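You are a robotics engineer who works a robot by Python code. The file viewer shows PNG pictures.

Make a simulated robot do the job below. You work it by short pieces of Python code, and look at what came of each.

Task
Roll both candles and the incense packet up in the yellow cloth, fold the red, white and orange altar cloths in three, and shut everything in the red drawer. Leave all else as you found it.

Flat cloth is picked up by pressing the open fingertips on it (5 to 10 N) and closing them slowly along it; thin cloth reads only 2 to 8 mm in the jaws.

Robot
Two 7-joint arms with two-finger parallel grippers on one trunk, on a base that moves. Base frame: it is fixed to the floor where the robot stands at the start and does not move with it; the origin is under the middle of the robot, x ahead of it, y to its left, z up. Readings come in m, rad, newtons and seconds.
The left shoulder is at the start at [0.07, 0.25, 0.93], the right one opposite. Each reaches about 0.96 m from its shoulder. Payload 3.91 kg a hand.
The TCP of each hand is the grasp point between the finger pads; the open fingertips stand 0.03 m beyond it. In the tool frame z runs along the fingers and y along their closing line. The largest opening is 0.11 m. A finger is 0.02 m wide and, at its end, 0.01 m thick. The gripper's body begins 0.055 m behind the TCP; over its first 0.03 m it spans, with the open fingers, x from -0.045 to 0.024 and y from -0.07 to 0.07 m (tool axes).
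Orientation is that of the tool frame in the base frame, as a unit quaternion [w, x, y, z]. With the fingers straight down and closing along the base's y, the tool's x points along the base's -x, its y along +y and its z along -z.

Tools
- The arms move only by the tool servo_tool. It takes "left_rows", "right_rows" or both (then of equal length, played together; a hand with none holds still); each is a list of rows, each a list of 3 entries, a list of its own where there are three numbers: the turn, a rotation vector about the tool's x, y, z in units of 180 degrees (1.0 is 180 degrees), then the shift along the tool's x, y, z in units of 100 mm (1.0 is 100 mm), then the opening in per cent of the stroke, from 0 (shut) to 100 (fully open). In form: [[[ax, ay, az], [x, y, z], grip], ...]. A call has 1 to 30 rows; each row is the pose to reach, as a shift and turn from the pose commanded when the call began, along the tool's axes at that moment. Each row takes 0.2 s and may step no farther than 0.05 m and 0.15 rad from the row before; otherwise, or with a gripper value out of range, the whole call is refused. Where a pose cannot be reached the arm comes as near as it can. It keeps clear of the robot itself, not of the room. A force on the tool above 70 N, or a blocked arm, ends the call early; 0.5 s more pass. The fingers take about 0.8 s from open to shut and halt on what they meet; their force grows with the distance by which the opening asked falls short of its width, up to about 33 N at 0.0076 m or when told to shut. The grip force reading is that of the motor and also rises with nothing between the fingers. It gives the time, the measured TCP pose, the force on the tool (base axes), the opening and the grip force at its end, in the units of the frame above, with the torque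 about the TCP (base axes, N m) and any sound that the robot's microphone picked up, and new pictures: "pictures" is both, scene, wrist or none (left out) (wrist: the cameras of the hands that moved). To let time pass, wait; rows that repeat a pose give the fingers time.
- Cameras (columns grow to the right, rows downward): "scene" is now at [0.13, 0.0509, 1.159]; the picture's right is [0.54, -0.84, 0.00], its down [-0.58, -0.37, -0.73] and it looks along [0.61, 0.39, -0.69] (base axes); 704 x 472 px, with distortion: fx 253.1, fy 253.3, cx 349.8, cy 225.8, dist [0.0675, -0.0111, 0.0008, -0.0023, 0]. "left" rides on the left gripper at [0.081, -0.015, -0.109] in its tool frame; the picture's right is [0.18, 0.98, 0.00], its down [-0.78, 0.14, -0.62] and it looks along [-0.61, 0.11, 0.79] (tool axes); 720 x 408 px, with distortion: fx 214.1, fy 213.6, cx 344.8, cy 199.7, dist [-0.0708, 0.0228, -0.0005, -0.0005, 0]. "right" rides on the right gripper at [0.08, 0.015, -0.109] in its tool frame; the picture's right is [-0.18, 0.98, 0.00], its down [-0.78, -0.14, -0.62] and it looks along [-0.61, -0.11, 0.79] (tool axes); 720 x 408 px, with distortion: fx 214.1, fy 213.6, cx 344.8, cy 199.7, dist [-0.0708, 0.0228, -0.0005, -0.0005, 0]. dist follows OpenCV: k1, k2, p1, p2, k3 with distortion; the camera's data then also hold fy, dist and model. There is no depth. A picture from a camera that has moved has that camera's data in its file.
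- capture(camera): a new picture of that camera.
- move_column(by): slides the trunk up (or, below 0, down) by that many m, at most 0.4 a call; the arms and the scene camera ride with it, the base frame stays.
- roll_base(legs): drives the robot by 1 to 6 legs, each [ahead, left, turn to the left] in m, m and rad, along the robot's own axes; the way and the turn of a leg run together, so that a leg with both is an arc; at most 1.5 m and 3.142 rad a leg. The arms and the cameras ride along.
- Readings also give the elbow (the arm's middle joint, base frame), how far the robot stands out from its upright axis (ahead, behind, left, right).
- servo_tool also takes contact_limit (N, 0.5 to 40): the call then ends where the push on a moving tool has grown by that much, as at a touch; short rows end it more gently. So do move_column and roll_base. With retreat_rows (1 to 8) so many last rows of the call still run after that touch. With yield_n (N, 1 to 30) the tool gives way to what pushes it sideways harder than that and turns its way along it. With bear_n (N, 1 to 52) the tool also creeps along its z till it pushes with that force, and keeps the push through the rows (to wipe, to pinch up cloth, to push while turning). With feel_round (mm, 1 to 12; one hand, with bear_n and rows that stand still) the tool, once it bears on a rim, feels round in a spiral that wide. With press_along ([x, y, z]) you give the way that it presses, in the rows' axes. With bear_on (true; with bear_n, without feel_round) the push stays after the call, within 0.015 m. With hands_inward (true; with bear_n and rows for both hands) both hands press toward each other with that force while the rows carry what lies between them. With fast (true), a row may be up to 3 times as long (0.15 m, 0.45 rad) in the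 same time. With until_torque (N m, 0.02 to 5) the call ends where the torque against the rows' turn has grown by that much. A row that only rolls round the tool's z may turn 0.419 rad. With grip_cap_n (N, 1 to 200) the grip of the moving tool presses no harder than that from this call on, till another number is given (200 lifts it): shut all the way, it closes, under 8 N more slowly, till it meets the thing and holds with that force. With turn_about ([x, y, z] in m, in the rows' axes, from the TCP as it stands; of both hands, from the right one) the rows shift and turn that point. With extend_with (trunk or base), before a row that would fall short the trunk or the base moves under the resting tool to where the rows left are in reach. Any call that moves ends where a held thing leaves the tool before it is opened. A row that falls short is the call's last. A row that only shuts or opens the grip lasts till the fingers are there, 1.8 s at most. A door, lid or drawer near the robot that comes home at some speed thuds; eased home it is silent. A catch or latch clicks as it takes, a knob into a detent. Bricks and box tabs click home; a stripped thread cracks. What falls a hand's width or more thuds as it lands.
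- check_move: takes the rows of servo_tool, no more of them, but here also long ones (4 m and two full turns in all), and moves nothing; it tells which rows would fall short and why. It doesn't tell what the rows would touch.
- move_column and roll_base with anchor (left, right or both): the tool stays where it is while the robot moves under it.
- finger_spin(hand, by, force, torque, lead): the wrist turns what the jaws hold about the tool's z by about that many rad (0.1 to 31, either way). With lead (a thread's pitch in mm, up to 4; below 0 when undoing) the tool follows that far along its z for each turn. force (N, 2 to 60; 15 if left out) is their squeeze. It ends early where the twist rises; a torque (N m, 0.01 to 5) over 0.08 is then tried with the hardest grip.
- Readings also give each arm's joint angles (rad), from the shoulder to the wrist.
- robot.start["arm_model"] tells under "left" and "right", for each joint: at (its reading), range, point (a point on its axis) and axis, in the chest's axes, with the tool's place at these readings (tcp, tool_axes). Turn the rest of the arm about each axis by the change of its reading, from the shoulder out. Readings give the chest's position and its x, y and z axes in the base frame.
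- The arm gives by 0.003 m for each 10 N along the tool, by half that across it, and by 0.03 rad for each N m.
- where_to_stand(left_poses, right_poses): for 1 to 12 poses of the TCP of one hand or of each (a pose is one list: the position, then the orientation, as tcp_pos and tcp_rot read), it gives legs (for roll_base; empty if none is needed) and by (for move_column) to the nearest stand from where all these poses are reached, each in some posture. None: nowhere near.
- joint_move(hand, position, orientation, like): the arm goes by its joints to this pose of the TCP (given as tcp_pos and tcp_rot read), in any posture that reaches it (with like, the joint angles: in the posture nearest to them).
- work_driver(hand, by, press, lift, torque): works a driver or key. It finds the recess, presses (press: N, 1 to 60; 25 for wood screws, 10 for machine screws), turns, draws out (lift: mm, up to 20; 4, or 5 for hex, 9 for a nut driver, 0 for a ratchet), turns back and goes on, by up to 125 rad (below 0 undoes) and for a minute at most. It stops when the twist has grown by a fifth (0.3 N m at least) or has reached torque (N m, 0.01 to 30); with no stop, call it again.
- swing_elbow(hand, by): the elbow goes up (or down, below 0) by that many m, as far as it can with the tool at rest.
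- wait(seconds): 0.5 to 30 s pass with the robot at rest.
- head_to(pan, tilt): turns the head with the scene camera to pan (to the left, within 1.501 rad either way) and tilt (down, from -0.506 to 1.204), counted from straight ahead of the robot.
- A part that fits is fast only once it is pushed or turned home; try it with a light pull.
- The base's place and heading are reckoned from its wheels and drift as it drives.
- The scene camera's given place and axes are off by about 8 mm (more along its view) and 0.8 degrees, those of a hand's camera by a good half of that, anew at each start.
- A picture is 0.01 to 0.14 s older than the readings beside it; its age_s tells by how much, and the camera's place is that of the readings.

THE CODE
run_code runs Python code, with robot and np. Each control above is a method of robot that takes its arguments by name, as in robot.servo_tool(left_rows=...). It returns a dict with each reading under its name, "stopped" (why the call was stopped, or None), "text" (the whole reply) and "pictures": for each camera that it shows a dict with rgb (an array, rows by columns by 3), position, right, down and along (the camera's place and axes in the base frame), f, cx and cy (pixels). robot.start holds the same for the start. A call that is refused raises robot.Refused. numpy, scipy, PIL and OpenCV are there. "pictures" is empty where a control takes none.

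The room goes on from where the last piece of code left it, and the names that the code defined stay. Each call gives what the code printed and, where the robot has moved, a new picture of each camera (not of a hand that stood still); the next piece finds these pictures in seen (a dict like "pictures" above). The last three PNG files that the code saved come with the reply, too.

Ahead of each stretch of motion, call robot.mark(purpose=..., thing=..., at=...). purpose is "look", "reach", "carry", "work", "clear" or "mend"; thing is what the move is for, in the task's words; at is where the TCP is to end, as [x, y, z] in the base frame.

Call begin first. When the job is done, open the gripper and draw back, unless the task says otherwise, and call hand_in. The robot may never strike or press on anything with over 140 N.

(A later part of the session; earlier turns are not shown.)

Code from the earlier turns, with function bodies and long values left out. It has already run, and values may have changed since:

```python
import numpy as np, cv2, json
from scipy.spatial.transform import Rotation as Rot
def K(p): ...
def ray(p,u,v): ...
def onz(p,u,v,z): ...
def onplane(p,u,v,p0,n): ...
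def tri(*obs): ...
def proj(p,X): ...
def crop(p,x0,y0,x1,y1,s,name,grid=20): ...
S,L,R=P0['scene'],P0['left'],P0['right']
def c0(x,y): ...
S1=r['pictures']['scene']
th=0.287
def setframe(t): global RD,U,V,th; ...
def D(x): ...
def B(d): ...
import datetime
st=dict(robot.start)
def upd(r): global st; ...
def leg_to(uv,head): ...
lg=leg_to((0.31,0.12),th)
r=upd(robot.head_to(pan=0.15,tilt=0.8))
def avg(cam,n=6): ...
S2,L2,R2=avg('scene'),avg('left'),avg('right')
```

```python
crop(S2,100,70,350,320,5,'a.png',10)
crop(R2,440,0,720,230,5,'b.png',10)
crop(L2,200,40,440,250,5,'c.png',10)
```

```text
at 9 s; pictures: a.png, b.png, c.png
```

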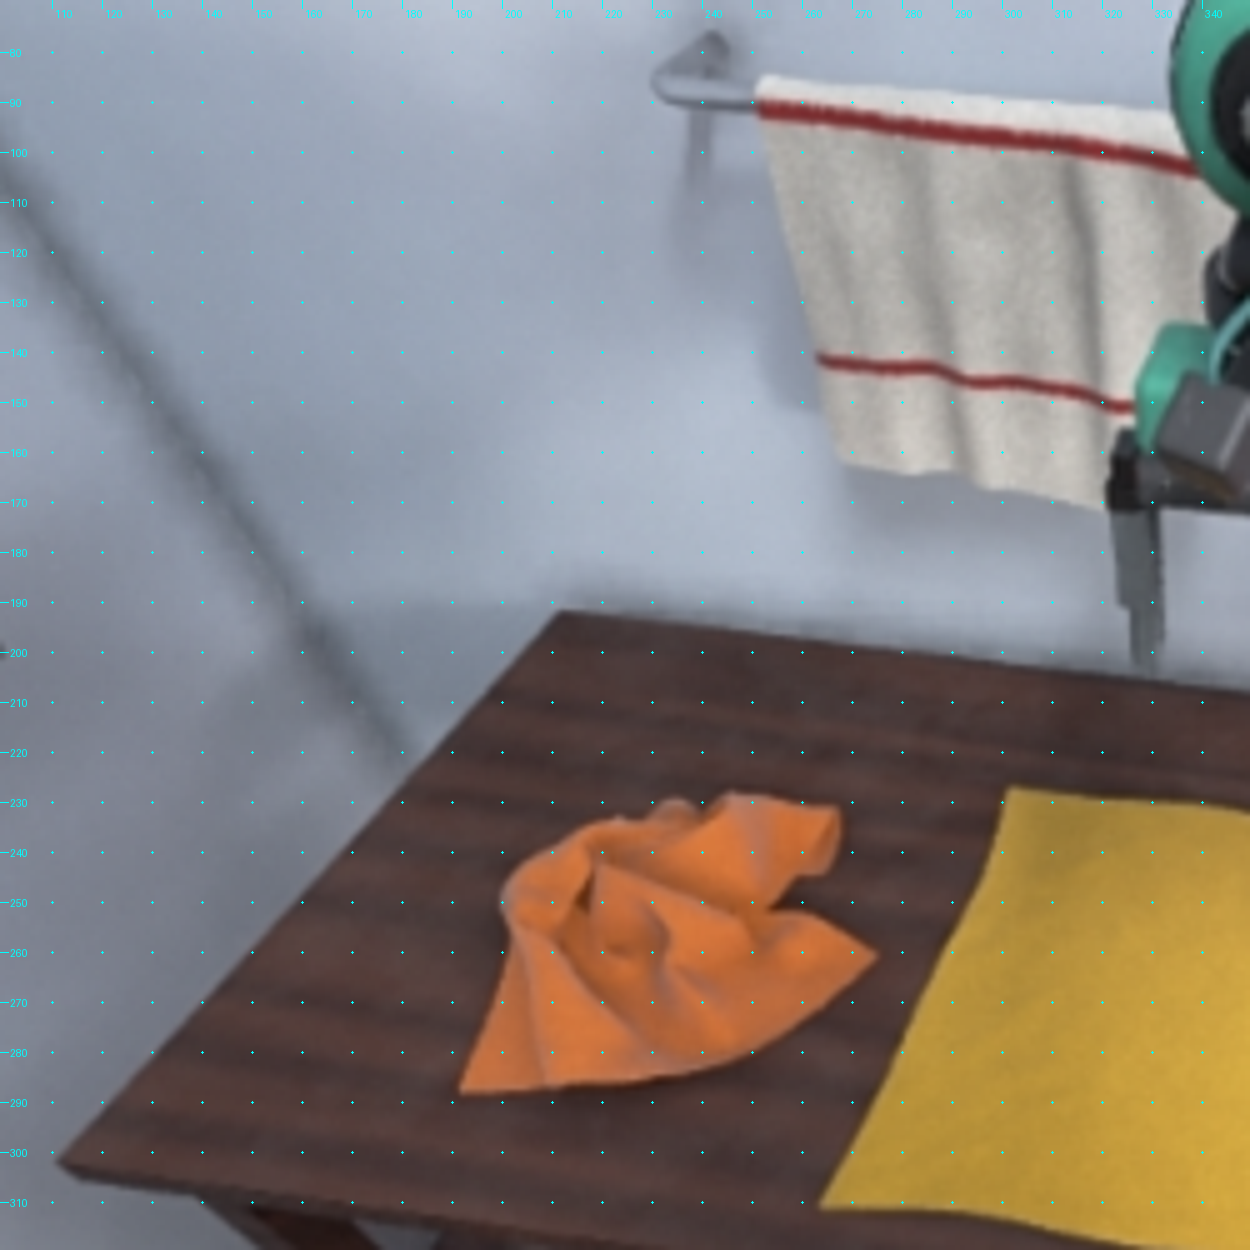

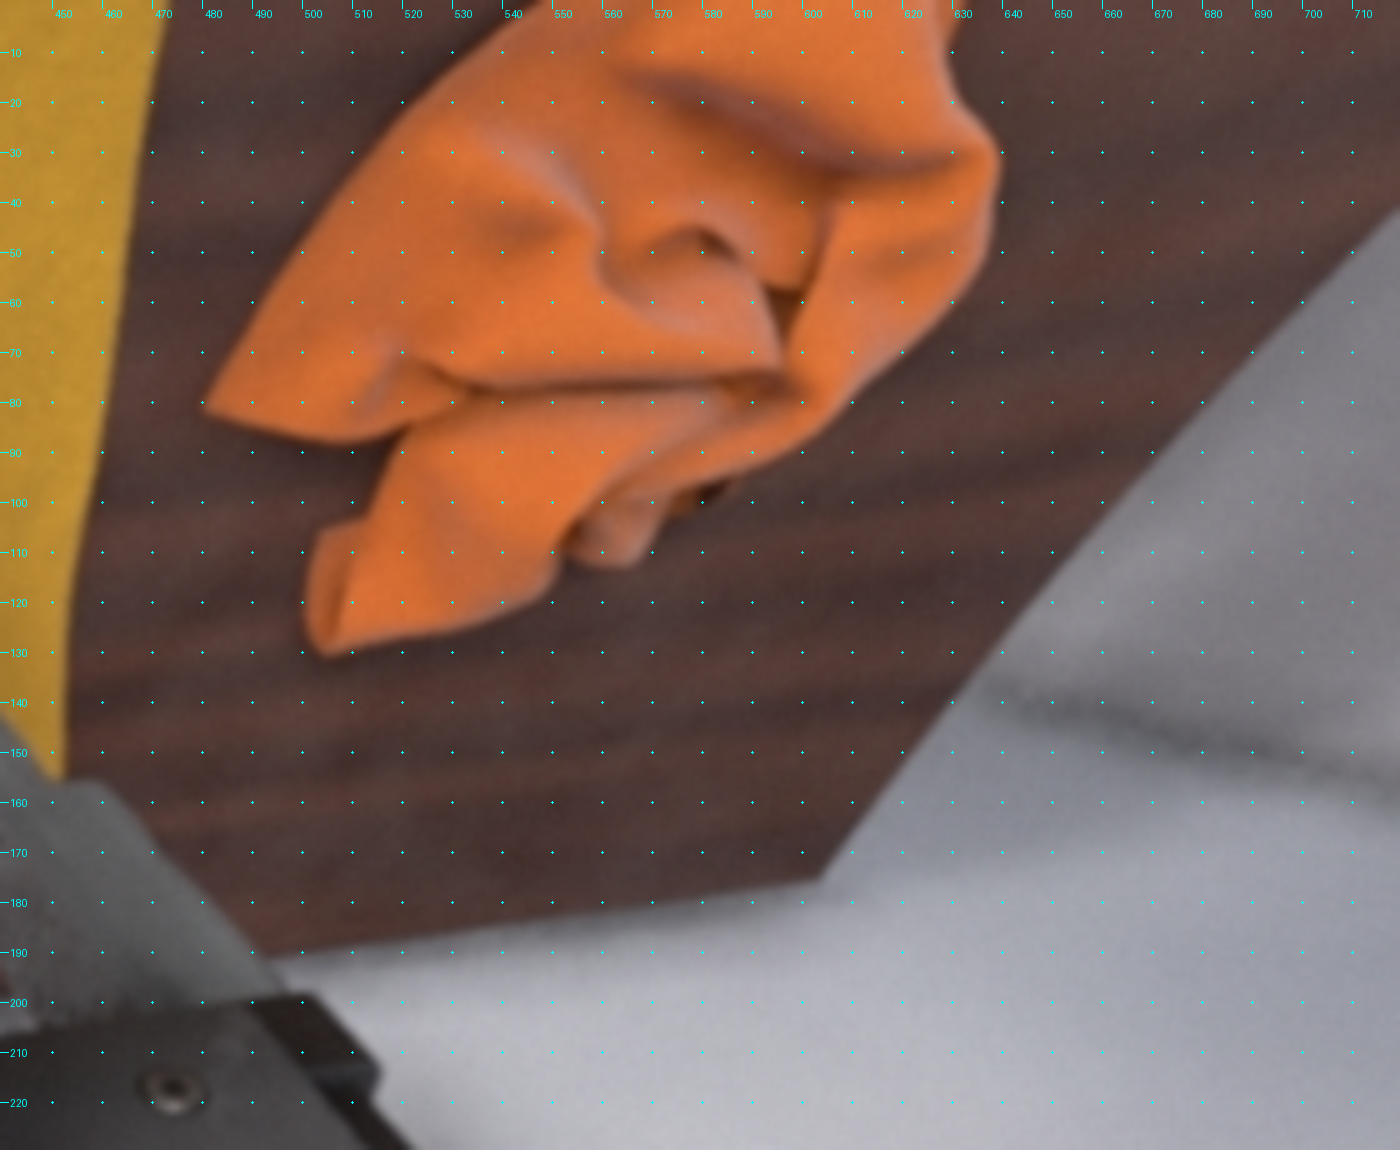

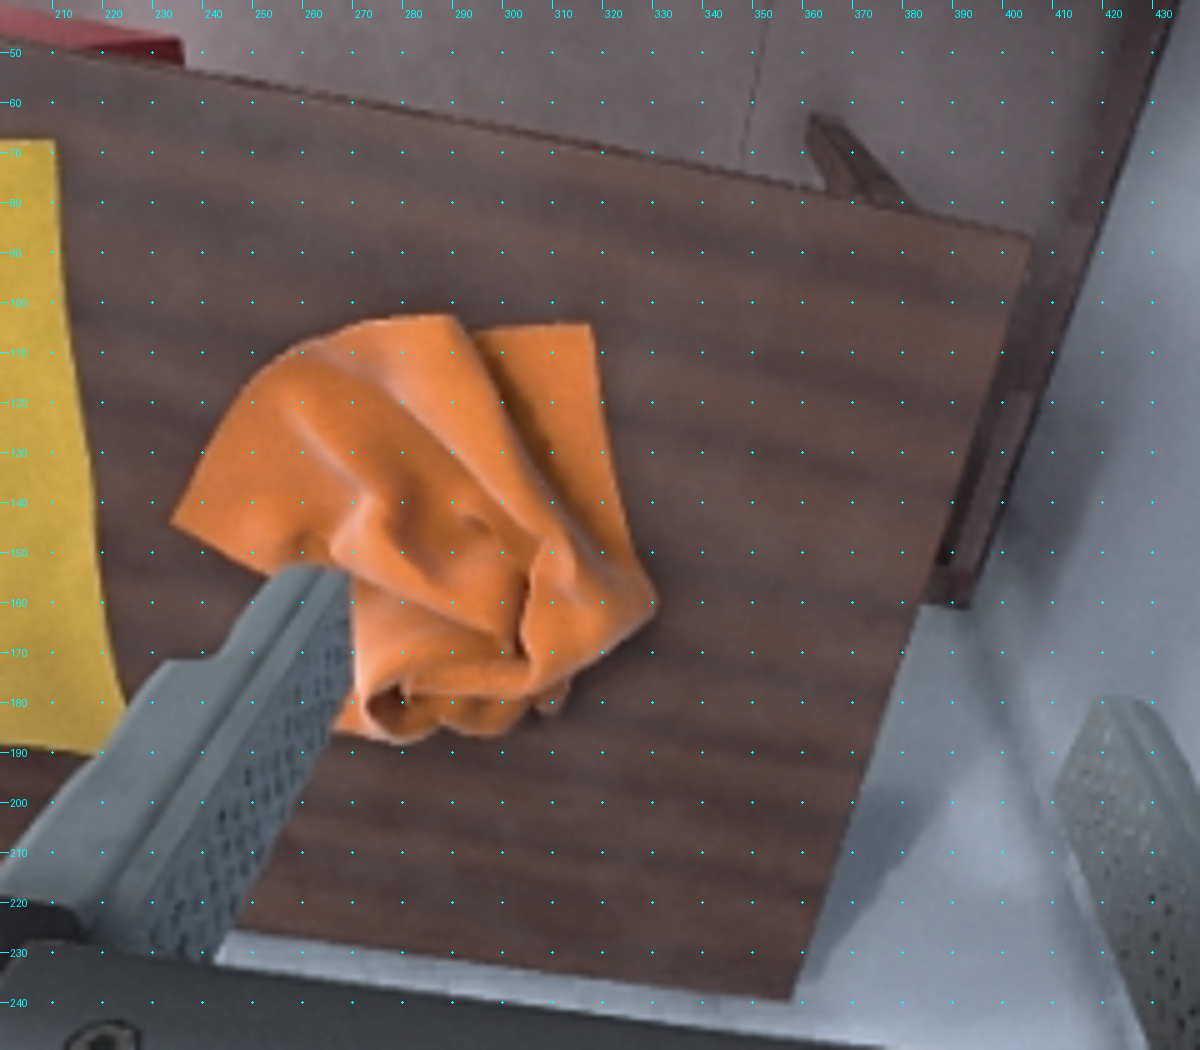

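```python
from scipy.optimize import least_squares
def q2R(q): return Rot.from_quat([q[1],q[2],q[3],q[0]]).as_matrix()
def R2q(M):
    q=Rot.from_matrix(M).as_quat(); return [q[3],q[0],q[1],q[2]]
def corr(p,c):
    M=np.stack([p['right'],p['down'],p['along']],1); q=dict(p)
    q['position']=np.array(p['position'])+M@c[:3]; M=M@Rot.from_rotvec(c[3:]).as_matrix()
    q['right'],q['down'],q['along']=M.T; return q
obs={'yFL':dict(s=(263.3,311.2),l=(210.7,67.5)),'yFR':dict(s=(373.2,330),r=(292.9,11.3),l=(35.3,27.9)),
'yBR':dict(s=(384.3,238.2),r=(330.1,173.7),l=(122.7,175.9)),'yBL':dict(s=(301,226.8)),
'dBR':dict(s=(457.8,220.3),l=(50.3,199.5)),'dFR':dict(s=(486.7,363.8),r=(141,29)),
'dFL':dict(s=(110.9,301.7),l=(406.1,86.7)),'dBL':dict(s=(211.3,191.3),r=(603.9,175.5),l=(357.7,239.7)),
'orR':dict(s=(275.3,260.7),r=(479.9,81.5),l=(233.5,143.9)),'orL':dict(s=(191.3,288.3),l=(317.7,104.3))}
cams=dict(s=S2,l=L2,r=R2);names=list(obs)
Rr=q2R(st['right_tcp_rot']);pr=np.array(st['right_tcp_pos'])
def f(x):
    cs={k:corr(cams[k],x[6*i:6*i+6]) for i,k in enumerate('slr')};z=x[18];res=[]
    for i,n in enumerate(names):
        X=[x[19+2*i],x[20+2*i],z+(0 if n[0]=='d' else .002)]
        for k,uv in obs[n].items(): res+=list((proj(cs[k],X)[0]-uv)/.6)
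    res+=list((proj(cs['s'],pr+Rr@[0,.06,.03])[0]-(329.2,204.8))/2)+list((proj(cs['s'],pr+Rr@[0,-.06,.03])[0]-(388.2,210))/2)
    res+=list(x[0:3]/.006)+list(x[3:6]/.01)+list(x[6:9]/.004)+list(x[9:12]/.007)+list(x[12:15]/.004)+list(x[15:18]/.007)
    return np.array(res)
x0=np.r_[np.zeros(18),.77,np.concatenate([onz(S2,*obs[n]['s'],.77)[:2] for n in names])]
sol=least_squares(f,x0);x=sol.x;print(sol.cost,x[:18].reshape(3,6),x[18]);print(sol.fun.round(1))
CC=dict(scene=x[:6].copy(),left=x[6:12].copy(),right=x[12:18].copy())
PT={n:np.r_[x[19+2*i:21+2*i],x[18]] for i,n in enumerate(names)}
e=PT['dFL']-PT['dFR']+PT['dBL']-PT['dBR'];print(np.arctan2(-e[0],e[1]));setframe(np.arctan2(-e[0],e[1]))
for n in names: print(n,D(PT[n]))
```

```text
13.978200737176266 [[-0.0028 -0.0058  0.0101 -0.0016 -0.002  -0.0172]
 [ 0.0023 -0.001  -0.0002  0.0076 -0.0012 -0.0008]
 [-0.0022  0.0094 -0.0054 -0.008  -0.0062  0.0032]] 0.7598858237600802
[-0.3 -0.1 -0.2  0.1 -0.3 -0.2  0.1 -0.1 -0.2  0.2  0.2  0.1  0.5  0.  -0.3  0.   0.   0.   0.3  0.4  0.2  0.1 -0.6 -0.2 -0.5  0.1 -0.1  1.  -0.1
  0.7  0.1  0.3  0.1  0.4  0.  -0.3  0.5  0.2 -0.1  0.3  0.7 -0.6  0.4 -0.4  0.3 -0.4  0.1 -1.7 -0.1 -1.  -0.5 -1.   1.7 -0.2 -0.2 -1.7  0.6 -0.3
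 -0.1  1.1 -0.2 -0.1 -0.6  2.3 -1.3 -1.1 -0.9  0.5]
0.29874979889057385
yFL [0.7281 0.4012 0.7599]
yFR [0.7253 0.1175 0.7599]
yBR [1.0298 0.1087 0.7599]
yBL [1.0334 0.3947 0.7599]
dBR [ 1.1598 -0.1418  0.7599]
dFR [ 0.6973 -0.1396  0.7599]
dFL [0.6978 0.7866 0.7599]
dBL [1.1593 0.7864 0.7599]
orR [0.8834 0.4278 0.7599]
orL [0.7623 0.6152 0.7599]
at 9 s; pictures: none, as the robot has not moved
```

```python
ZT=0.760
def cap(cam,n=4): return corr(avg(cam,n),CC[cam])
s,l,r_=corr(S2,CC['scene']),corr(L2,CC['left']),corr(R2,CC['right'])
def T(*o):
    x,e=tri(*o);return D(x),e
print('pk near stripe',T((s,399,257.3),(r_,298.5,147.5),(l,75,146)))
print('pk far stripe',T((s,398.6,223.5),(r_,318,199),(l,109.3,194)))
for n,uv in dict(nl=(292,143),nr=(302.5,141.3),fl=(313.7,201.7),fr=(323,200)).items(): print('pk R',n,D(onz(r_,*uv,.777)))
for n,uv in dict(nl=(66.5,141.5),nr=(78,142),fl=(106,195),fr=(115,195.5)).items(): print('pk L',n,D(onz(l,*uv,.777)))
print('c1 band',T((s,414.8,250.5),(r_,282.7,164.5),(l,63,155.5)))
print('c2 band',T((s,435.7,252.3),(r_,256.7,171.3),(l,30,152.5)))
zc=.773
for n,p,uv in [('c1 near',r_,(279,150.5)),('c1 far',r_,(298,204.5)),('c1 e1',r_,(278.5,165)),('c1 e2',r_,(287,163)),('c1 near',l,(55,141.5)),('c1 far',l,(90.5,193.5)),('c2 near',r_,(252.5,158)),('c2 near',l,(19.5,137.5)),('c2 far',l,(67,191.5)),('c1n',s,(414.8,260)),('c1f',s,(414.7,224.5)),('c2n',s,(436.6,261.8)),('c2f',s,(432,226.5))]: print(n,D(onz(p,*uv,zc)))
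print('tray FR',T((s,442.5,270),(r_,243,147),(l,2.5,125.5)))
print('tray BL',T((s,394.5,219.5),(r_,326,204.5),(l,123,200.5)))
for uv in [(307,142),(316,172),(325,200),(242,150),(252,172)]: print('rim',D(onz(r_,*uv,.772)))
print('handle L',T((s,333.5,361),(l,118,5)),'root',T((s,335.5,346.5),(l,131,29)))
print('drawer BL',T((s,272,344),(l,236,47)))
for uv in [(333.5,361),(379.5,369.5)]: print(D(onz(s,*uv,.68)))
# housing, in the left tool frame
Rl=q2R(st['left_tcp_rot']);pl=np.array(st['left_tcp_pos'])
for xx in (0.024,0.035):
  for uv in [(180,282),(505,311),(100,392),(560,405),(300,392),(430,396)]:
    print(xx,uv,Rl.T@(onplane(l,*uv,pl+Rl[:,0]*xx,Rl[:,0])-pl))
crop(S2,310,30,430,220,7,'a.png',10)
```

```text
pk near stripe (array([0.9427, 0.0616, 0.7826]), [0.0003, 0.0004, 0.0001])
pk far stripe (array([1.084 , 0.0666, 0.7829]), [0.001, 0.001, 0.0005])
pk R nl [0.9326 0.0491 0.777 ]
pk R nr [0.9332 0.072  0.777 ]
pk R fl [1.094  0.0511 0.777 ]
pk R fr [1.0929 0.0758 0.777 ]
pk L nl [0.9376 0.0428 0.777 ]
pk L nr [0.934  0.0675 0.777 ]
pk L fl [1.0949 0.0484 0.777 ]
pk L fr [1.0922 0.0733 0.777 ]
c1 band (array([0.9774, 0.0141, 0.7801]), [0.0015, 0.0018, 0.0009])
c2 band (array([ 0.9813, -0.0489,  0.7818]), [0.0016, 0.0026, 0.0012])
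c1 near [0.9452 0.0142 0.773 ]
c1 far [1.0986 0.007  0.773 ]
c1 e1 [ 0.9788 -0.0001  0.773 ]
c1 e2 [0.9777 0.0208 0.773 ]
c1 near [0.9452 0.0125 0.773 ]
c1 far [1.101  0.0022 0.773 ]
c2 near [ 0.9508 -0.0513  0.773 ]
c2 near [ 0.9496 -0.0522  0.773 ]
c2 far [ 1.1049 -0.0572  0.773 ]
c1n [0.9483 0.0137 0.773 ]
c1f [1.1    0.0113 0.773 ]
c2n [ 0.9529 -0.0501  0.773 ]
c2f [ 1.1004 -0.0461  0.773 ]
tray FR (array([ 0.9251, -0.063 ,  0.7717]), [0.0022, 0.0028, 0.0011])
tray BL (array([1.1144, 0.0792, 0.7706]), [0.0011, 0.0014, 0.0004])
rim [0.9384 0.0795 0.772 ]
rim [1.0132 0.0788 0.772 ]
rim [1.0976 0.0794 0.772 ]
rim [ 0.9285 -0.0664  0.772 ]
rim [ 0.9849 -0.0692  0.772 ]
handle L (array([0.664 , 0.2058, 0.6876]), [0.0004, 0.0004]) root (array([0.6987, 0.2083, 0.6831]), [0.0004, 0.0004])
drawer BL (array([0.6991, 0.3952, 0.6201]), [0.0002, 0.0002])
[0.6658 0.2066 0.68  ]
[0.6659 0.0895 0.68  ]
0.024 (180, 282) [ 0.024  -0.0465 -0.0786]
0.024 (505, 311) [ 0.024   0.0501 -0.0785]
0.024 (100, 392) [ 0.024  -0.0471 -0.1004]
0.024 (560, 405) [ 0.024   0.0498 -0.0999]
0.024 (300, 392) [ 0.024  -0.0111 -0.0994]
0.024 (430, 396) [ 0.024   0.0175 -0.0994]
0.035 (180, 282) [ 0.035  -0.0399 -0.0843]
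0.035 (505, 311) [ 0.035   0.0382 -0.0842]
0.035 (100, 392) [ 0.035  -0.0404 -0.1019]
0.035 (560, 405) [ 0.035   0.038  -0.1016]
0.035 (300, 392) [ 0.035  -0.0113 -0.1012]
0.035 (430, 396) [ 0.035   0.0118 -0.1011]
at 9 s; pictures: a.png
```

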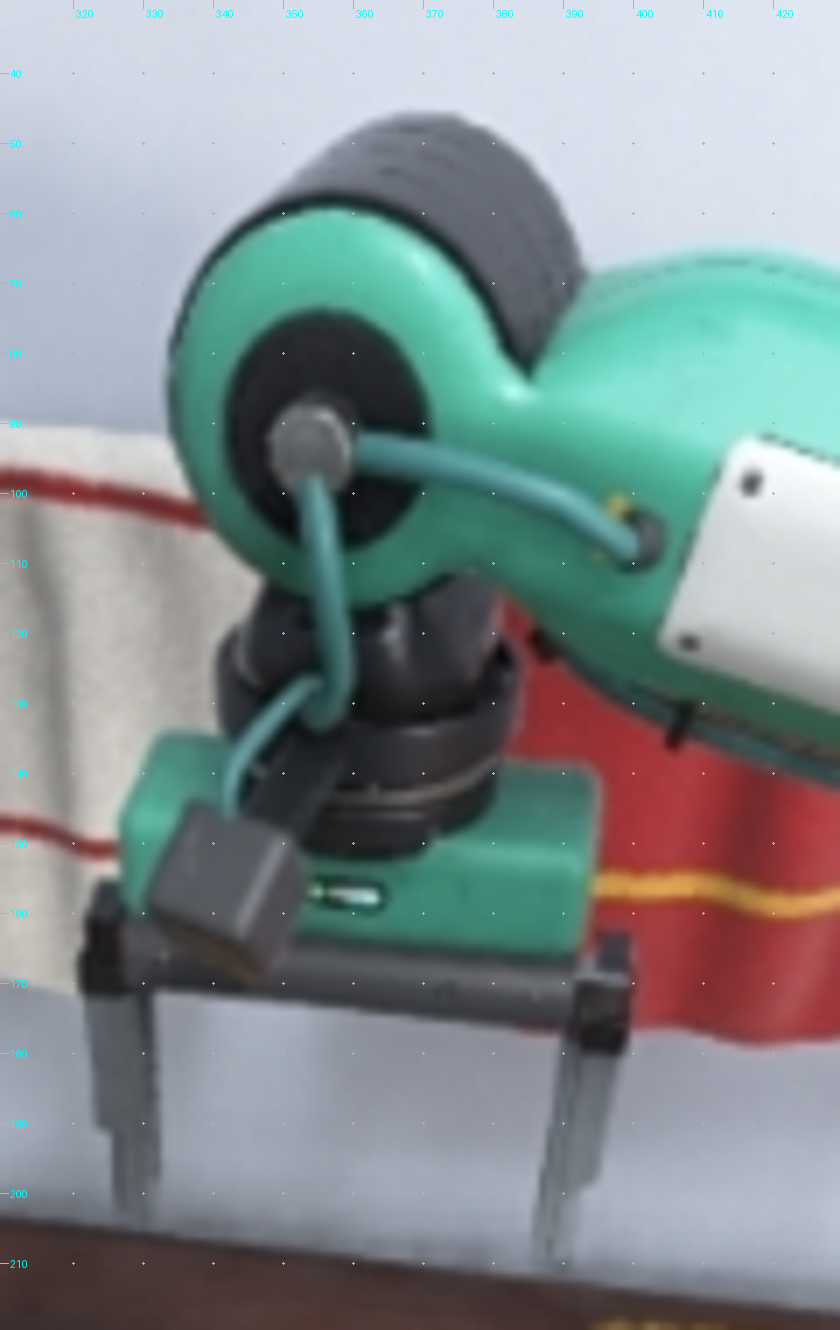

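```python
crop(L2,0,220,220,408,5,'a.png',10)
crop(R2,490,200,720,408,5,'b.png',10)
crop(S2,370,110,520,200,8,'c.png',10)
```

```text
at 9 s; pictures: a.png, b.png, c.png
```

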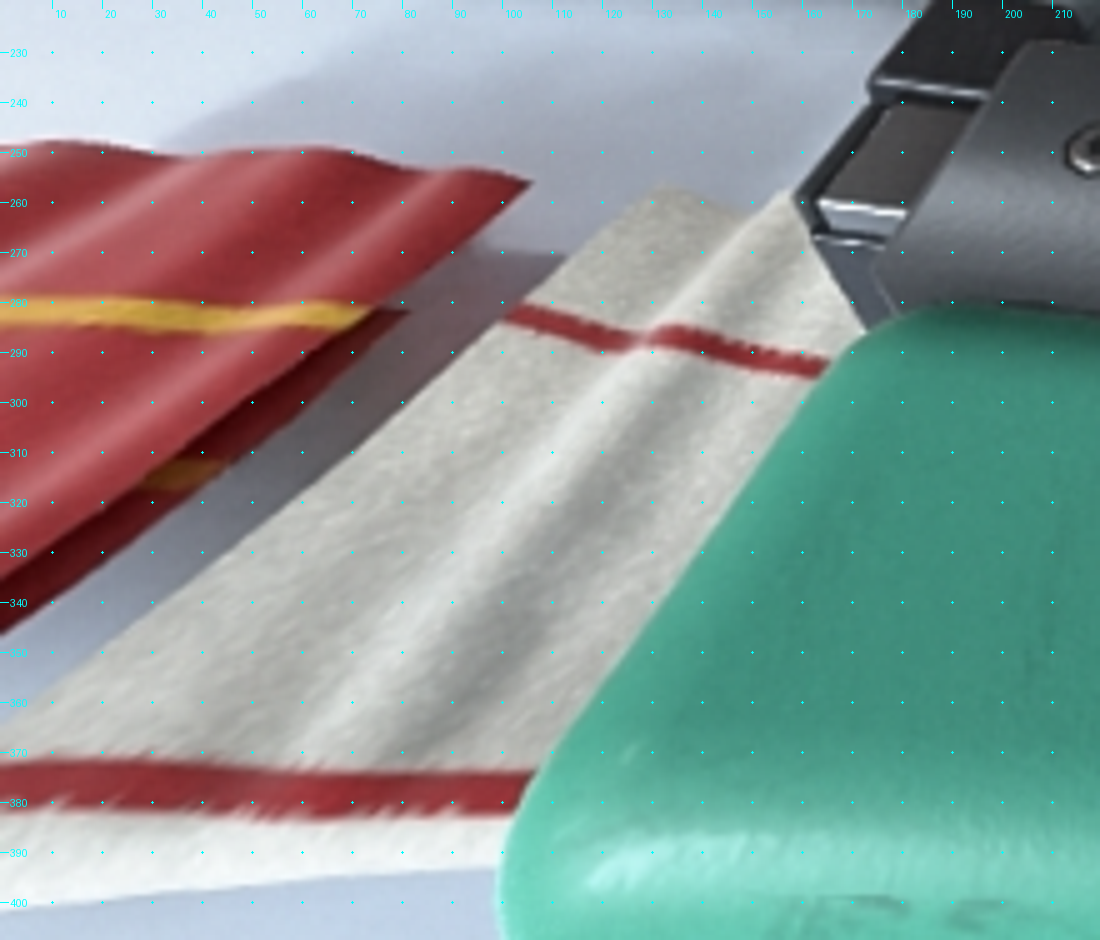

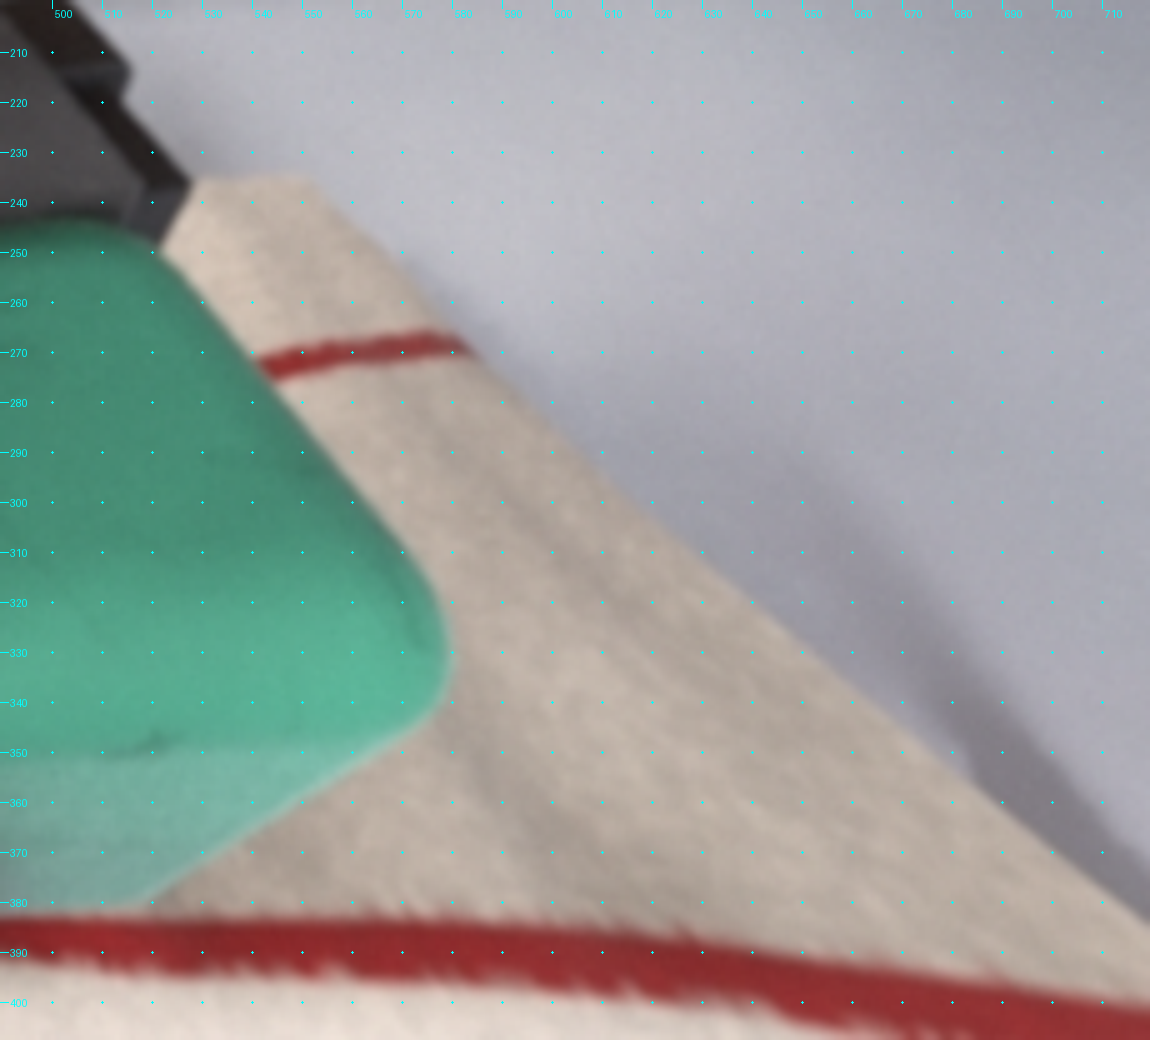

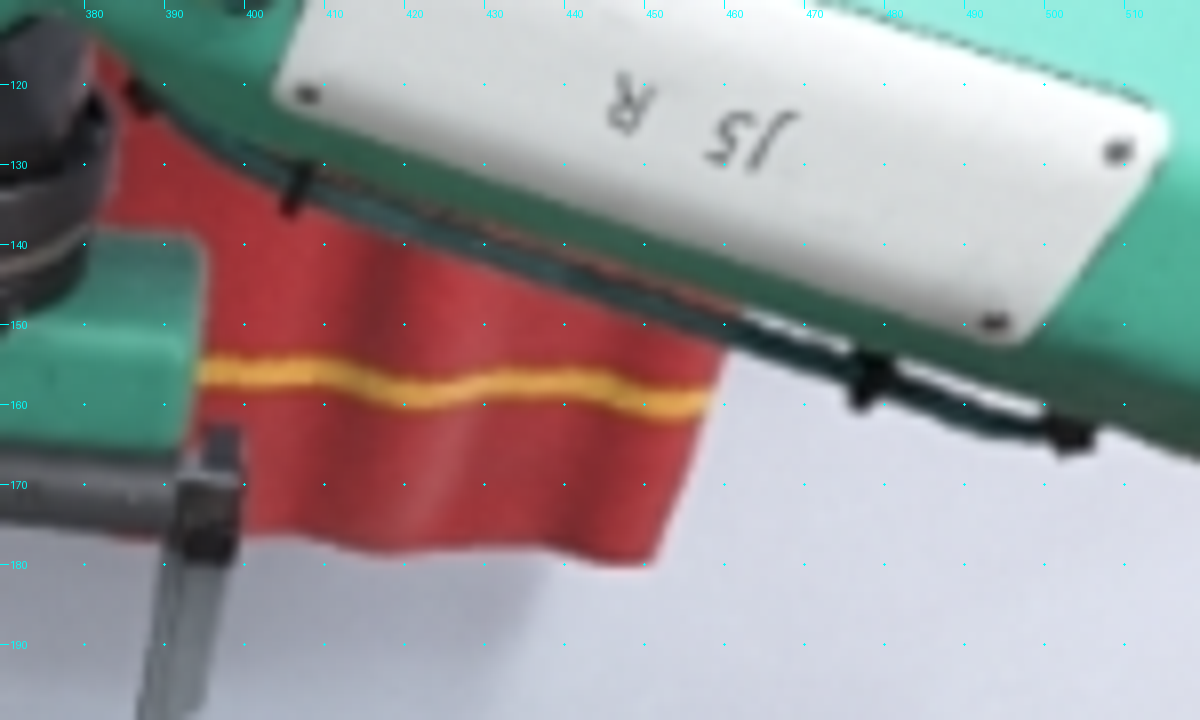

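```python
s1=corr(S1,CC['scene'])
print('wBL',T((s,267.5,162),(r_,552,235)), 'stripe',T((s,263,141.3),(r_,583,269)))
print('wBR',T((s1,324.5,240.5),(l,129,257)))
print('rBL',T((s1,338.7,241.7),(l,106,256)))
print('rBR',T((s1,403,243),(s,451,180)))
print('railL',T((s1,252,186),(s,230.5,86)))
for n,p,uv in [('rback',l,(81,282)),('rBL',l,(106,256)),('rstripe',l,(72,283)),('rbackstripe',l,(45,313))]: print(n,D(onplane(p,*uv,B([0,.185,0]),V)))
print('wallmount',D(onplane(s,242,79,B([1.18,0,0]),U)))

from scipy.spatial.transform import Slerp
from scipy.interpolate import PchipInterpolator
def rx(a): return Rot.from_rotvec([np.radians(a),0,0]).as_matrix()
def ry(a): return Rot.from_rotvec([0,np.radians(a),0]).as_matrix()
def rz(a): return Rot.from_rotvec([0,0,np.radians(a)]).as_matrix()
DOWN=np.diag([-1.,1,-1])
def ori(yaw=0,fwd=0,side=0):
    "desk axes; fwd>0: fingers point away from the robot; side>0: fingers point to the left"
    return ry(-fwd)@rx(side)@rz(yaw)@DOWN
cmd={h:[np.array(st[h+'_tcp_pos']),q2R(st[h+'_tcp_rot']),110.] for h in('left','right')}
def tip(h):
    M=RD.T@q2R(st[h+'_tcp_rot']); return D(st[h+'_tcp_pos'])+M[:,2]*.03
def ctip(h): return D(cmd[h][0]+cmd[h][1][:,2]*.03)
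def cori(h): return RD.T@cmd[h][1]
def sync(h): cmd[h][0]=np.array(st[h+'_tcp_pos']);cmd[h][1]=q2R(st[h+'_tcp_rot'])
def path(h,wps):
    "wps: (row number, fingertip point in desk axes, orientation, opening mm); None keeps"
    ts=[0];P=[ctip(h)];O=[cori(h)];G=[cmd[h][2]]
    for t,p,o,g in wps:
        ts.append(t);P.append(P[-1] if p is None else np.array(p,float));O.append(O[-1] if o is None else o);G.append(G[-1] if g is None else g)
    n=ts[-1];k=np.arange(1,n+1)
    te=[-1]+ts+[n+1]
    ex=lambda a:[a[0]]+list(a)+[a[-1]]
    Pi=PchipInterpolator(te,np.array(ex(P)))(k);Gi=np.interp(k,ts,G)
    ang=np.r_[0,np.cumsum([Rot.from_matrix(O[i].T@O[i+1]).magnitude()+1e-7 for i in range(len(O)-1)])]
    Oi=Slerp(ang,Rot.from_matrix(np.array(O)))(np.clip(np.interp(k,ts,ang),0,ang[-1])).as_matrix()
    return [(B(p-o[:,2]*.03),RD@o,float(g)) for p,o,g in zip(Pi,Oi,Gi)]
def torows(h,ps):
    p0,R0,_=cmd[h]
    return [[(Rot.from_matrix(R0.T@M).as_rotvec()/np.pi).tolist(),(R0.T@(p-p0)*10).tolist(),float(np.clip(g/1.1,0,100))] for p,M,g in ps]
def steps(h,ps):
    q=[cmd[h]]+list(ps)
    return max(np.linalg.norm(a[0]-b[0]) for a,b in zip(q,q[1:])),max(Rot.from_matrix(a[1].T@b[1]).magnitude() for a,b in zip(q,q[1:]))
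def show(r):
    print('t',r.get('t'),'stopped:',r['stopped'])
    for h in('left','right'):
        print(h,'tip',tip(h),'w',st[h+'_grip_width'],'gf',st[h+'_finger_force'],'F',D(st[h+'_force']).round(1),'q',st[h+'_joint angles'],'elb',D(st[h+'_elbow']).round(2))
    known=('t:','left_','right_','trunk travel','robot x','stands out','chest ','head pan')
    for ln in r['text'].split('\n'):
        if not ln.startswith(known): print('  >',ln)
def go(left=None,right=None,check=False,quiet=False,**kw):
    ps={h:path(h,w) for h,w in(('left',left),('right',right)) if w}
    n=max(len(v) for v in ps.values())
    for h in ps:
        ps[h]+= [ps[h][-1]]*(n-len(ps[h])); a,b=steps(h,ps[h])
        if check: print(h,'steps',round(a,3),round(b,3))
        elif not kw.get('fast'): assert a<.05 and b<.15,(h,a,b)
    rows={h+'_rows':torows(h,v) for h,v in ps.items()}
    if check:
        print(robot.check_move(**rows)['text']);return
    r=upd(robot.servo_tool(**rows,**kw))
    for h,v in ps.items():
        cmd[h]=list(v[-1])
        if r['stopped'] or 'bear_n' in kw or 'yield_n' in kw: sync(h)
    if not quiet: show(r)
    return r
def mark(purpose,thing,p,o=None):
    o=DOWN if o is None else o
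    robot.mark(purpose=purpose,thing=thing,at=B(np.array(p)-o[:,2]*.03).round(4).tolist())
print(tip('left'),tip('right'))
go(right=[(10,(0.99,0.02,0.86),ori(0,20),50),(15,(1.02,0.011,0.80),None,None)],check=True)
```

```text
wBL (array([1.0963, 0.4908, 0.9646]), [0.0004, 0.0004]) stripe (array([1.102 , 0.4911, 1.0277]), [0.0, 0.0])
wBR (array([1.0955, 0.2484, 0.9589]), [0.0, 0.0])
rBL (array([1.1062, 0.1938, 0.9552]), [0.0009, 0.0009])
rBR (array([ 1.0976, -0.0516,  0.9662]), [0.0003, 0.0003])
railL (array([1.1199, 0.5484, 1.1591]), [0.0003, 0.0003])
rback [1.1231 0.185  1.0095]
rBL [1.1152 0.185  0.9509]
rstripe [1.1106 0.185  1.0184]
rbackstripe [1.1248 0.185  1.0665]
wallmount [1.18   0.5467 1.158 ]
[0.7244 0.6648 1.0959] [0.8514 0.1818 1.0516]
right steps 0.039 0.035
every row is in reach
at 9 s; pictures: scene
```

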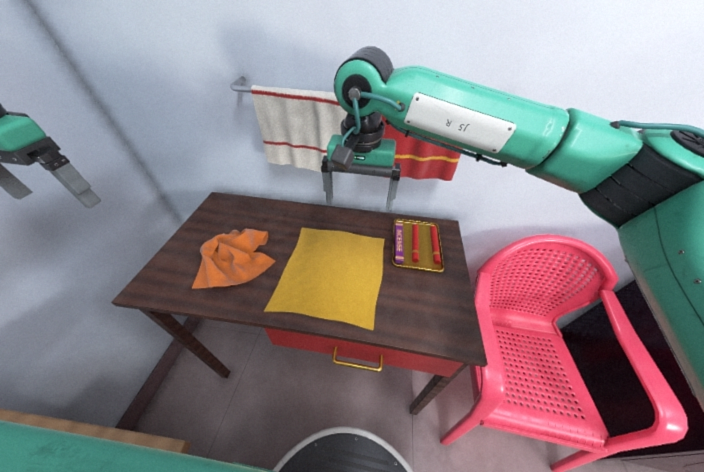

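```python
oT=ori(0,8)
mark("reach","both candles",(1.025,-0.019,0.766),oT)
r=go(right=[(7,(1.0,0.0,0.88),oT,98),(11,(1.021,-0.019,0.812),None,96)])
print(ctip('right'),Rot.from_matrix(q2R(st['right_tcp_rot']).T@cmd['right'][1]).as_rotvec())
R3=cap('right');crop(R3,200,20,500,240,5,'a.png',10)
```

```text
Traceback (most recent call last):
  File "code13", line 4, in <module>
    r=go(right=[(7,(1.0,0.0,0.88),oT,98),(11,(1.021,-0.019,0.812),None,96)])
  File "code12", line 57, in go
    elif not kw.get('fast'): assert a<.05 and b<.15,(h,a,b)
                                    ^^^^^^^^^^^^^^^
AssertionError: ('right', np.float64(0.05664347059442234), 0.02051429548993774)
at 9 s; pictures: none, as the robot has not moved
```

```python
r=go(right=[(10,(1.0,0.0,0.88),oT,98),(14,(1.021,-0.019,0.812),None,96)])
print(ctip('right'),Rot.from_matrix(q2R(st['right_tcp_rot']).T@cmd['right'][1]).as_rotvec())
R3=cap('right');crop(R3,200,20,500,240,5,'a.png',10)
```

```text
t 12.8 stopped: None
left tip [0.7245 0.6647 1.096 ] w 0.1099 gf 0.1 F [-0.1  0.3  0. ] q [0.412, 1.817, -0.187, 1.937, 1.866, -1.696, 0.318] elb [0.37 0.76 1.26]
right tip [ 1.02   -0.0203  0.8132] w 0.0958 gf 0.2 F [-0.1 -0.4  0.3] q [1.346, 0.464, -1.566, 1.339, -1.859, 1.339, -2.241] elb [ 0.74 -0.29  1.09]
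  > right joints allow a turn about the tool's z of: [5.76, -0.698]
[ 1.021 -0.019  0.812] [0.003  0.0025 0.001 ]
at 13 s; pictures: scene, right, a.png
```

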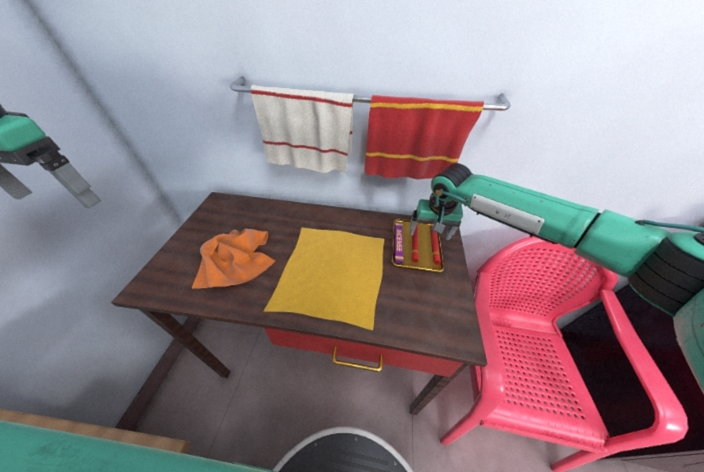

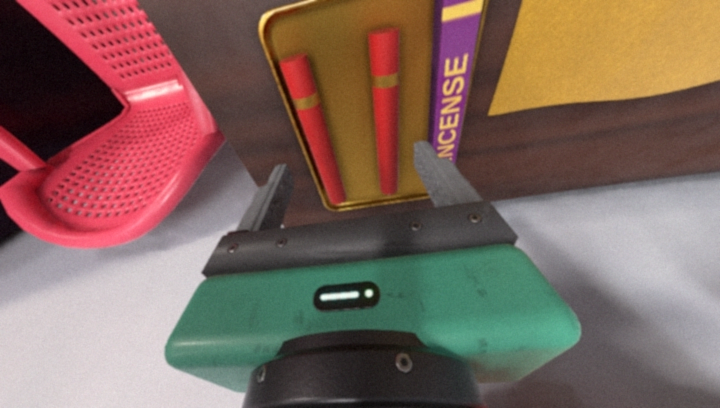

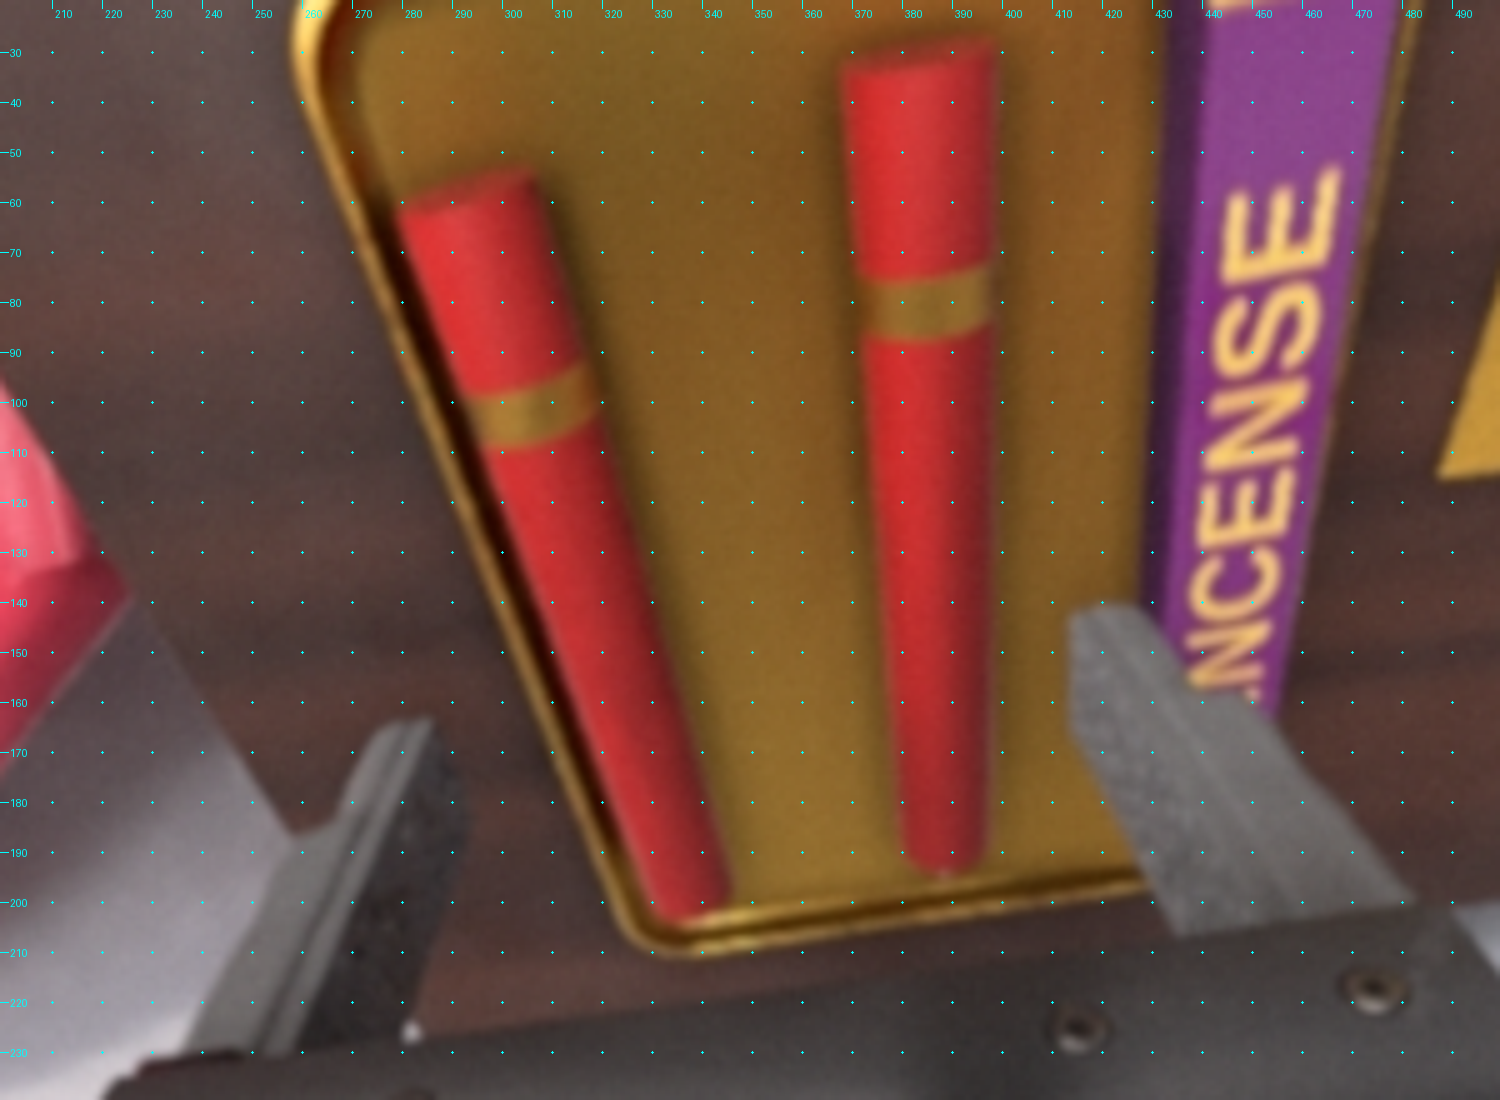

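```python
Rr=q2R(st['right_tcp_rot']);pr=np.array(st['right_tcp_pos'])
for y in(.048,-.048):
    for x_ in(.01,-.01): print((x_,y),proj(R3,pr+Rr@[x_,y,.03])[0],proj(seen['right'],pr+Rr@[x_,y,.03])[0])
print('c1 band',T((R3,384.5,82),(s,414.8,250.5),(r_,282.7,164.5),(l,63,155.5)))
print('c2 band',T((R3,306,104),(s,435.7,252.3),(r_,256.7,171.3),(l,30,152.5)))
print('yBR',D(onz(R3,487,115,ZT+.002)),'dBR',D(onz(R3,282,226,ZT)))
for n,uv in dict(c1nl=(368,33),c1nr=(398.5,27.5),c1fl=(380,186),c1fr=(397,186),c2nl=(279,62),c2nr=(306.5,54),c2fl=(328,195),c2fr=(345,193),rim=(293,120),rim2=(318,185)).items(): print(n,D(onz(R3,*uv,.773)))
for n,uv in dict(a=(442,20),b=(478,20),c=(434,130),d=(460,130)).items(): print('pk',D(onz(R3,*uv,.782)))
AM=robot.start['arm_model']
def chest(): return np.array(st['chest position']),np.array(st['chest axes']).T
def fk(h,q):
    m=AM[h];Rm=np.eye(3);t=np.zeros(3);pts=[]
    for i in range(7):
        a=np.array(m['axis'][i]);p=np.array(m['point'][i]);pts.append(Rm@p+t)
        Ri=Rot.from_rotvec(a/np.linalg.norm(a)*(q[i]-m['at'][i])).as_matrix()
        t=t+Rm@(p-Ri@p);Rm=Rm@Ri
    c,C=chest()
    return c+C@(Rm@np.array(m['tcp'])+t),C@Rm@np.array(m['tool_axes']).T,[c+C@p for p in pts]
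def ik(h,tp,o,q0,w=.02):
    Rg=RD@o;pg=B(np.array(tp)-o[:,2]*.03);lo,hi=np.array(AM[h]['range']).T;q0=np.clip(q0,lo+.06,hi-.06)
    def f(q):
        p,M,_=fk(h,q);return np.r_[(p-pg)*10,Rot.from_matrix(Rg.T@M).as_rotvec()*2,w*(q-q0)]
    s_=least_squares(f,q0,bounds=(lo+.05,hi-.05));return s_.x,np.linalg.norm(s_.fun[:6]),D(fk(h,s_.x)[2][3])
print(fk('right',st['right_joint angles'])[0],st['right_tcp_pos'])
q=np.array(st['right_joint angles'])
for tp in [(0.85,.256,.765),(0.74,.17,.76),(1.02,.17,.76)]:
  for yaw in(90,-90):
    print(tp,yaw,*ik('right',tp,ori(yaw),q+[0,0,0,0,0,0,-np.radians(yaw)]))
ql=np.array(st['left_joint angles'])
for tp in [(0.74,.345,.76),(1.02,.345,.76)]:
  for yaw in(90,-90):
    print('L',tp,yaw,*ik('left',tp,ori(yaw),ql+[0,0,0,0,0,0,np.radians(yaw)]))
```

```text
(0.01, 0.048) [412.4433 137.1779] [410.4648 150.343 ]
(-0.01, 0.048) [412.4182 161.2287] [410.403  174.3469]
(0.01, -0.048) [286.6764 158.7534] [280.532  171.3968]
(-0.01, -0.048) [294.9571 179.9533] [289.3393 192.5436]
c1 band (array([0.9781, 0.0139, 0.7798]), [0.0012, 0.0012, 0.0022, 0.0008])
c2 band (array([ 0.9817, -0.0484,  0.782 ]), [0.0019, 0.001, 0.0032, 0.001])
yBR [1.0309 0.1109 0.762 ] dBR [ 1.1545 -0.1416  0.76  ]
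c1nl [0.9482 0.006  0.773 ]
c1nr [0.9487 0.0265 0.773 ]
c1fl [1.0913 0.004  0.773 ]
c1fr [1.0952 0.0232 0.773 ]
c2nl [ 0.9532 -0.0591  0.773 ]
c2nr [ 0.9523 -0.0382  0.773 ]
c2fl [ 1.0932 -0.0567  0.773 ]
c2fr [ 1.0941 -0.0367  0.773 ]
rim [ 0.9976 -0.0645  0.773 ]
rim2 [ 1.0755 -0.0638  0.773 ]
pk [0.9482 0.0517 0.782 ]
pk [0.952  0.0744 0.782 ]
pk [1.0255 0.0544 0.782 ]
pk [1.0297 0.0775 0.782 ]
[0.9751 0.2776 0.8453] [0.9768, 0.2795, 0.8429]
(0.85, 0.256, 0.765) 90 [ 1.6705 -0.158  -2.2062  1.474  -1.5723  0.9127 -2.952 ] 0.41762555245088073 [ 0.7737 -0.0524  1.1968]
(0.85, 0.256, 0.765) -90 [ 1.2332 -0.0297 -1.6238  1.3157 -1.889   1.4487 -0.2014] 0.00014287045281298925 [ 0.7581 -0.0992  1.0363]
(0.74, 0.17, 0.76) 90 [ 1.5635  0.0977 -2.0809  1.8231 -1.7184  1.0805 -2.952 ] 0.0021879231845021363 [ 0.7812 -0.1529  1.1568]
(0.74, 0.17, 0.76) -90 [ 1.1662  0.2205 -1.6593  1.8225 -1.9981  1.5054  0.0584] 0.00026025295288080826 [ 0.7434 -0.199   1.0125]
(1.02, 0.17, 0.76) 90 [ 1.7517 -0.1315 -2.5156  1.3144 -1.6125  0.5715 -2.952 ] 0.9645666113795703 [ 0.7734 -0.0672  1.2246]
(1.02, 0.17, 0.76) -90 [ 1.2766 -0.0627 -1.5586  0.759  -1.7983  1.3805 -0.7339] 0.000390722827348623 [ 0.7627 -0.0861  1.0544]
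L (0.74, 0.345, 0.76) 90 [ 0.4676  0.7868 -0.8231  2.1445  0.8916 -1.782   2.5689] 0.00044695149333042925 [0.5295 0.6429 0.9148]
L (0.74, 0.345, 0.76) -90 [ 0.4677  0.7866 -0.8233  2.1447  0.8914 -1.7821 -0.5723] 0.00044714372749621697 [0.5295 0.6429 0.9148]
L (1.02, 0.345, 0.76) 90 [ 0.97    0.4384 -0.958   1.1707  0.9519 -1.6272  2.1197] 0.0004685983982845653 [0.6957 0.5242 0.9708]
L (1.02, 0.345, 0.76) -90 [ 0.9699  0.4383 -0.958   1.1711  0.9517 -1.6273 -1.0216] 0.00046844667186710857 [0.6957 0.5242 0.9708]
at 13 s; pictures: none, as the robot has not moved
```

```python
mark("reach","both candles",(1.0255,-0.016,0.766),oT)
r=go(right=[(4,(1.0255,-0.016,0.7755),None,95),(5,None,None,95),(9,None,None,62)],grip_cap_n=15)
R4=cap('right');crop(R4,200,20,500,240,5,'a.png',10)
```

```text
t 16.0 stopped: None
left tip [0.7245 0.6647 1.096 ] w 0.1099 gf 0.1 F [-0.1  0.3  0.1] q [0.412, 1.817, -0.185, 1.937, 1.866, -1.696, 0.318] elb [0.37 0.76 1.26]
right tip [ 1.0253 -0.0162  0.7769] w 0.064 gf 0.1 F [-0.2 -0.  -0.1] q [1.302, 0.429, -1.585, 1.272, -1.887, 1.286, -2.257] elb [ 0.74 -0.28  1.07]
  > right joints allow a turn about the tool's z of: [5.76, -0.698]
at 16 s; pictures: scene, right, a.png
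```

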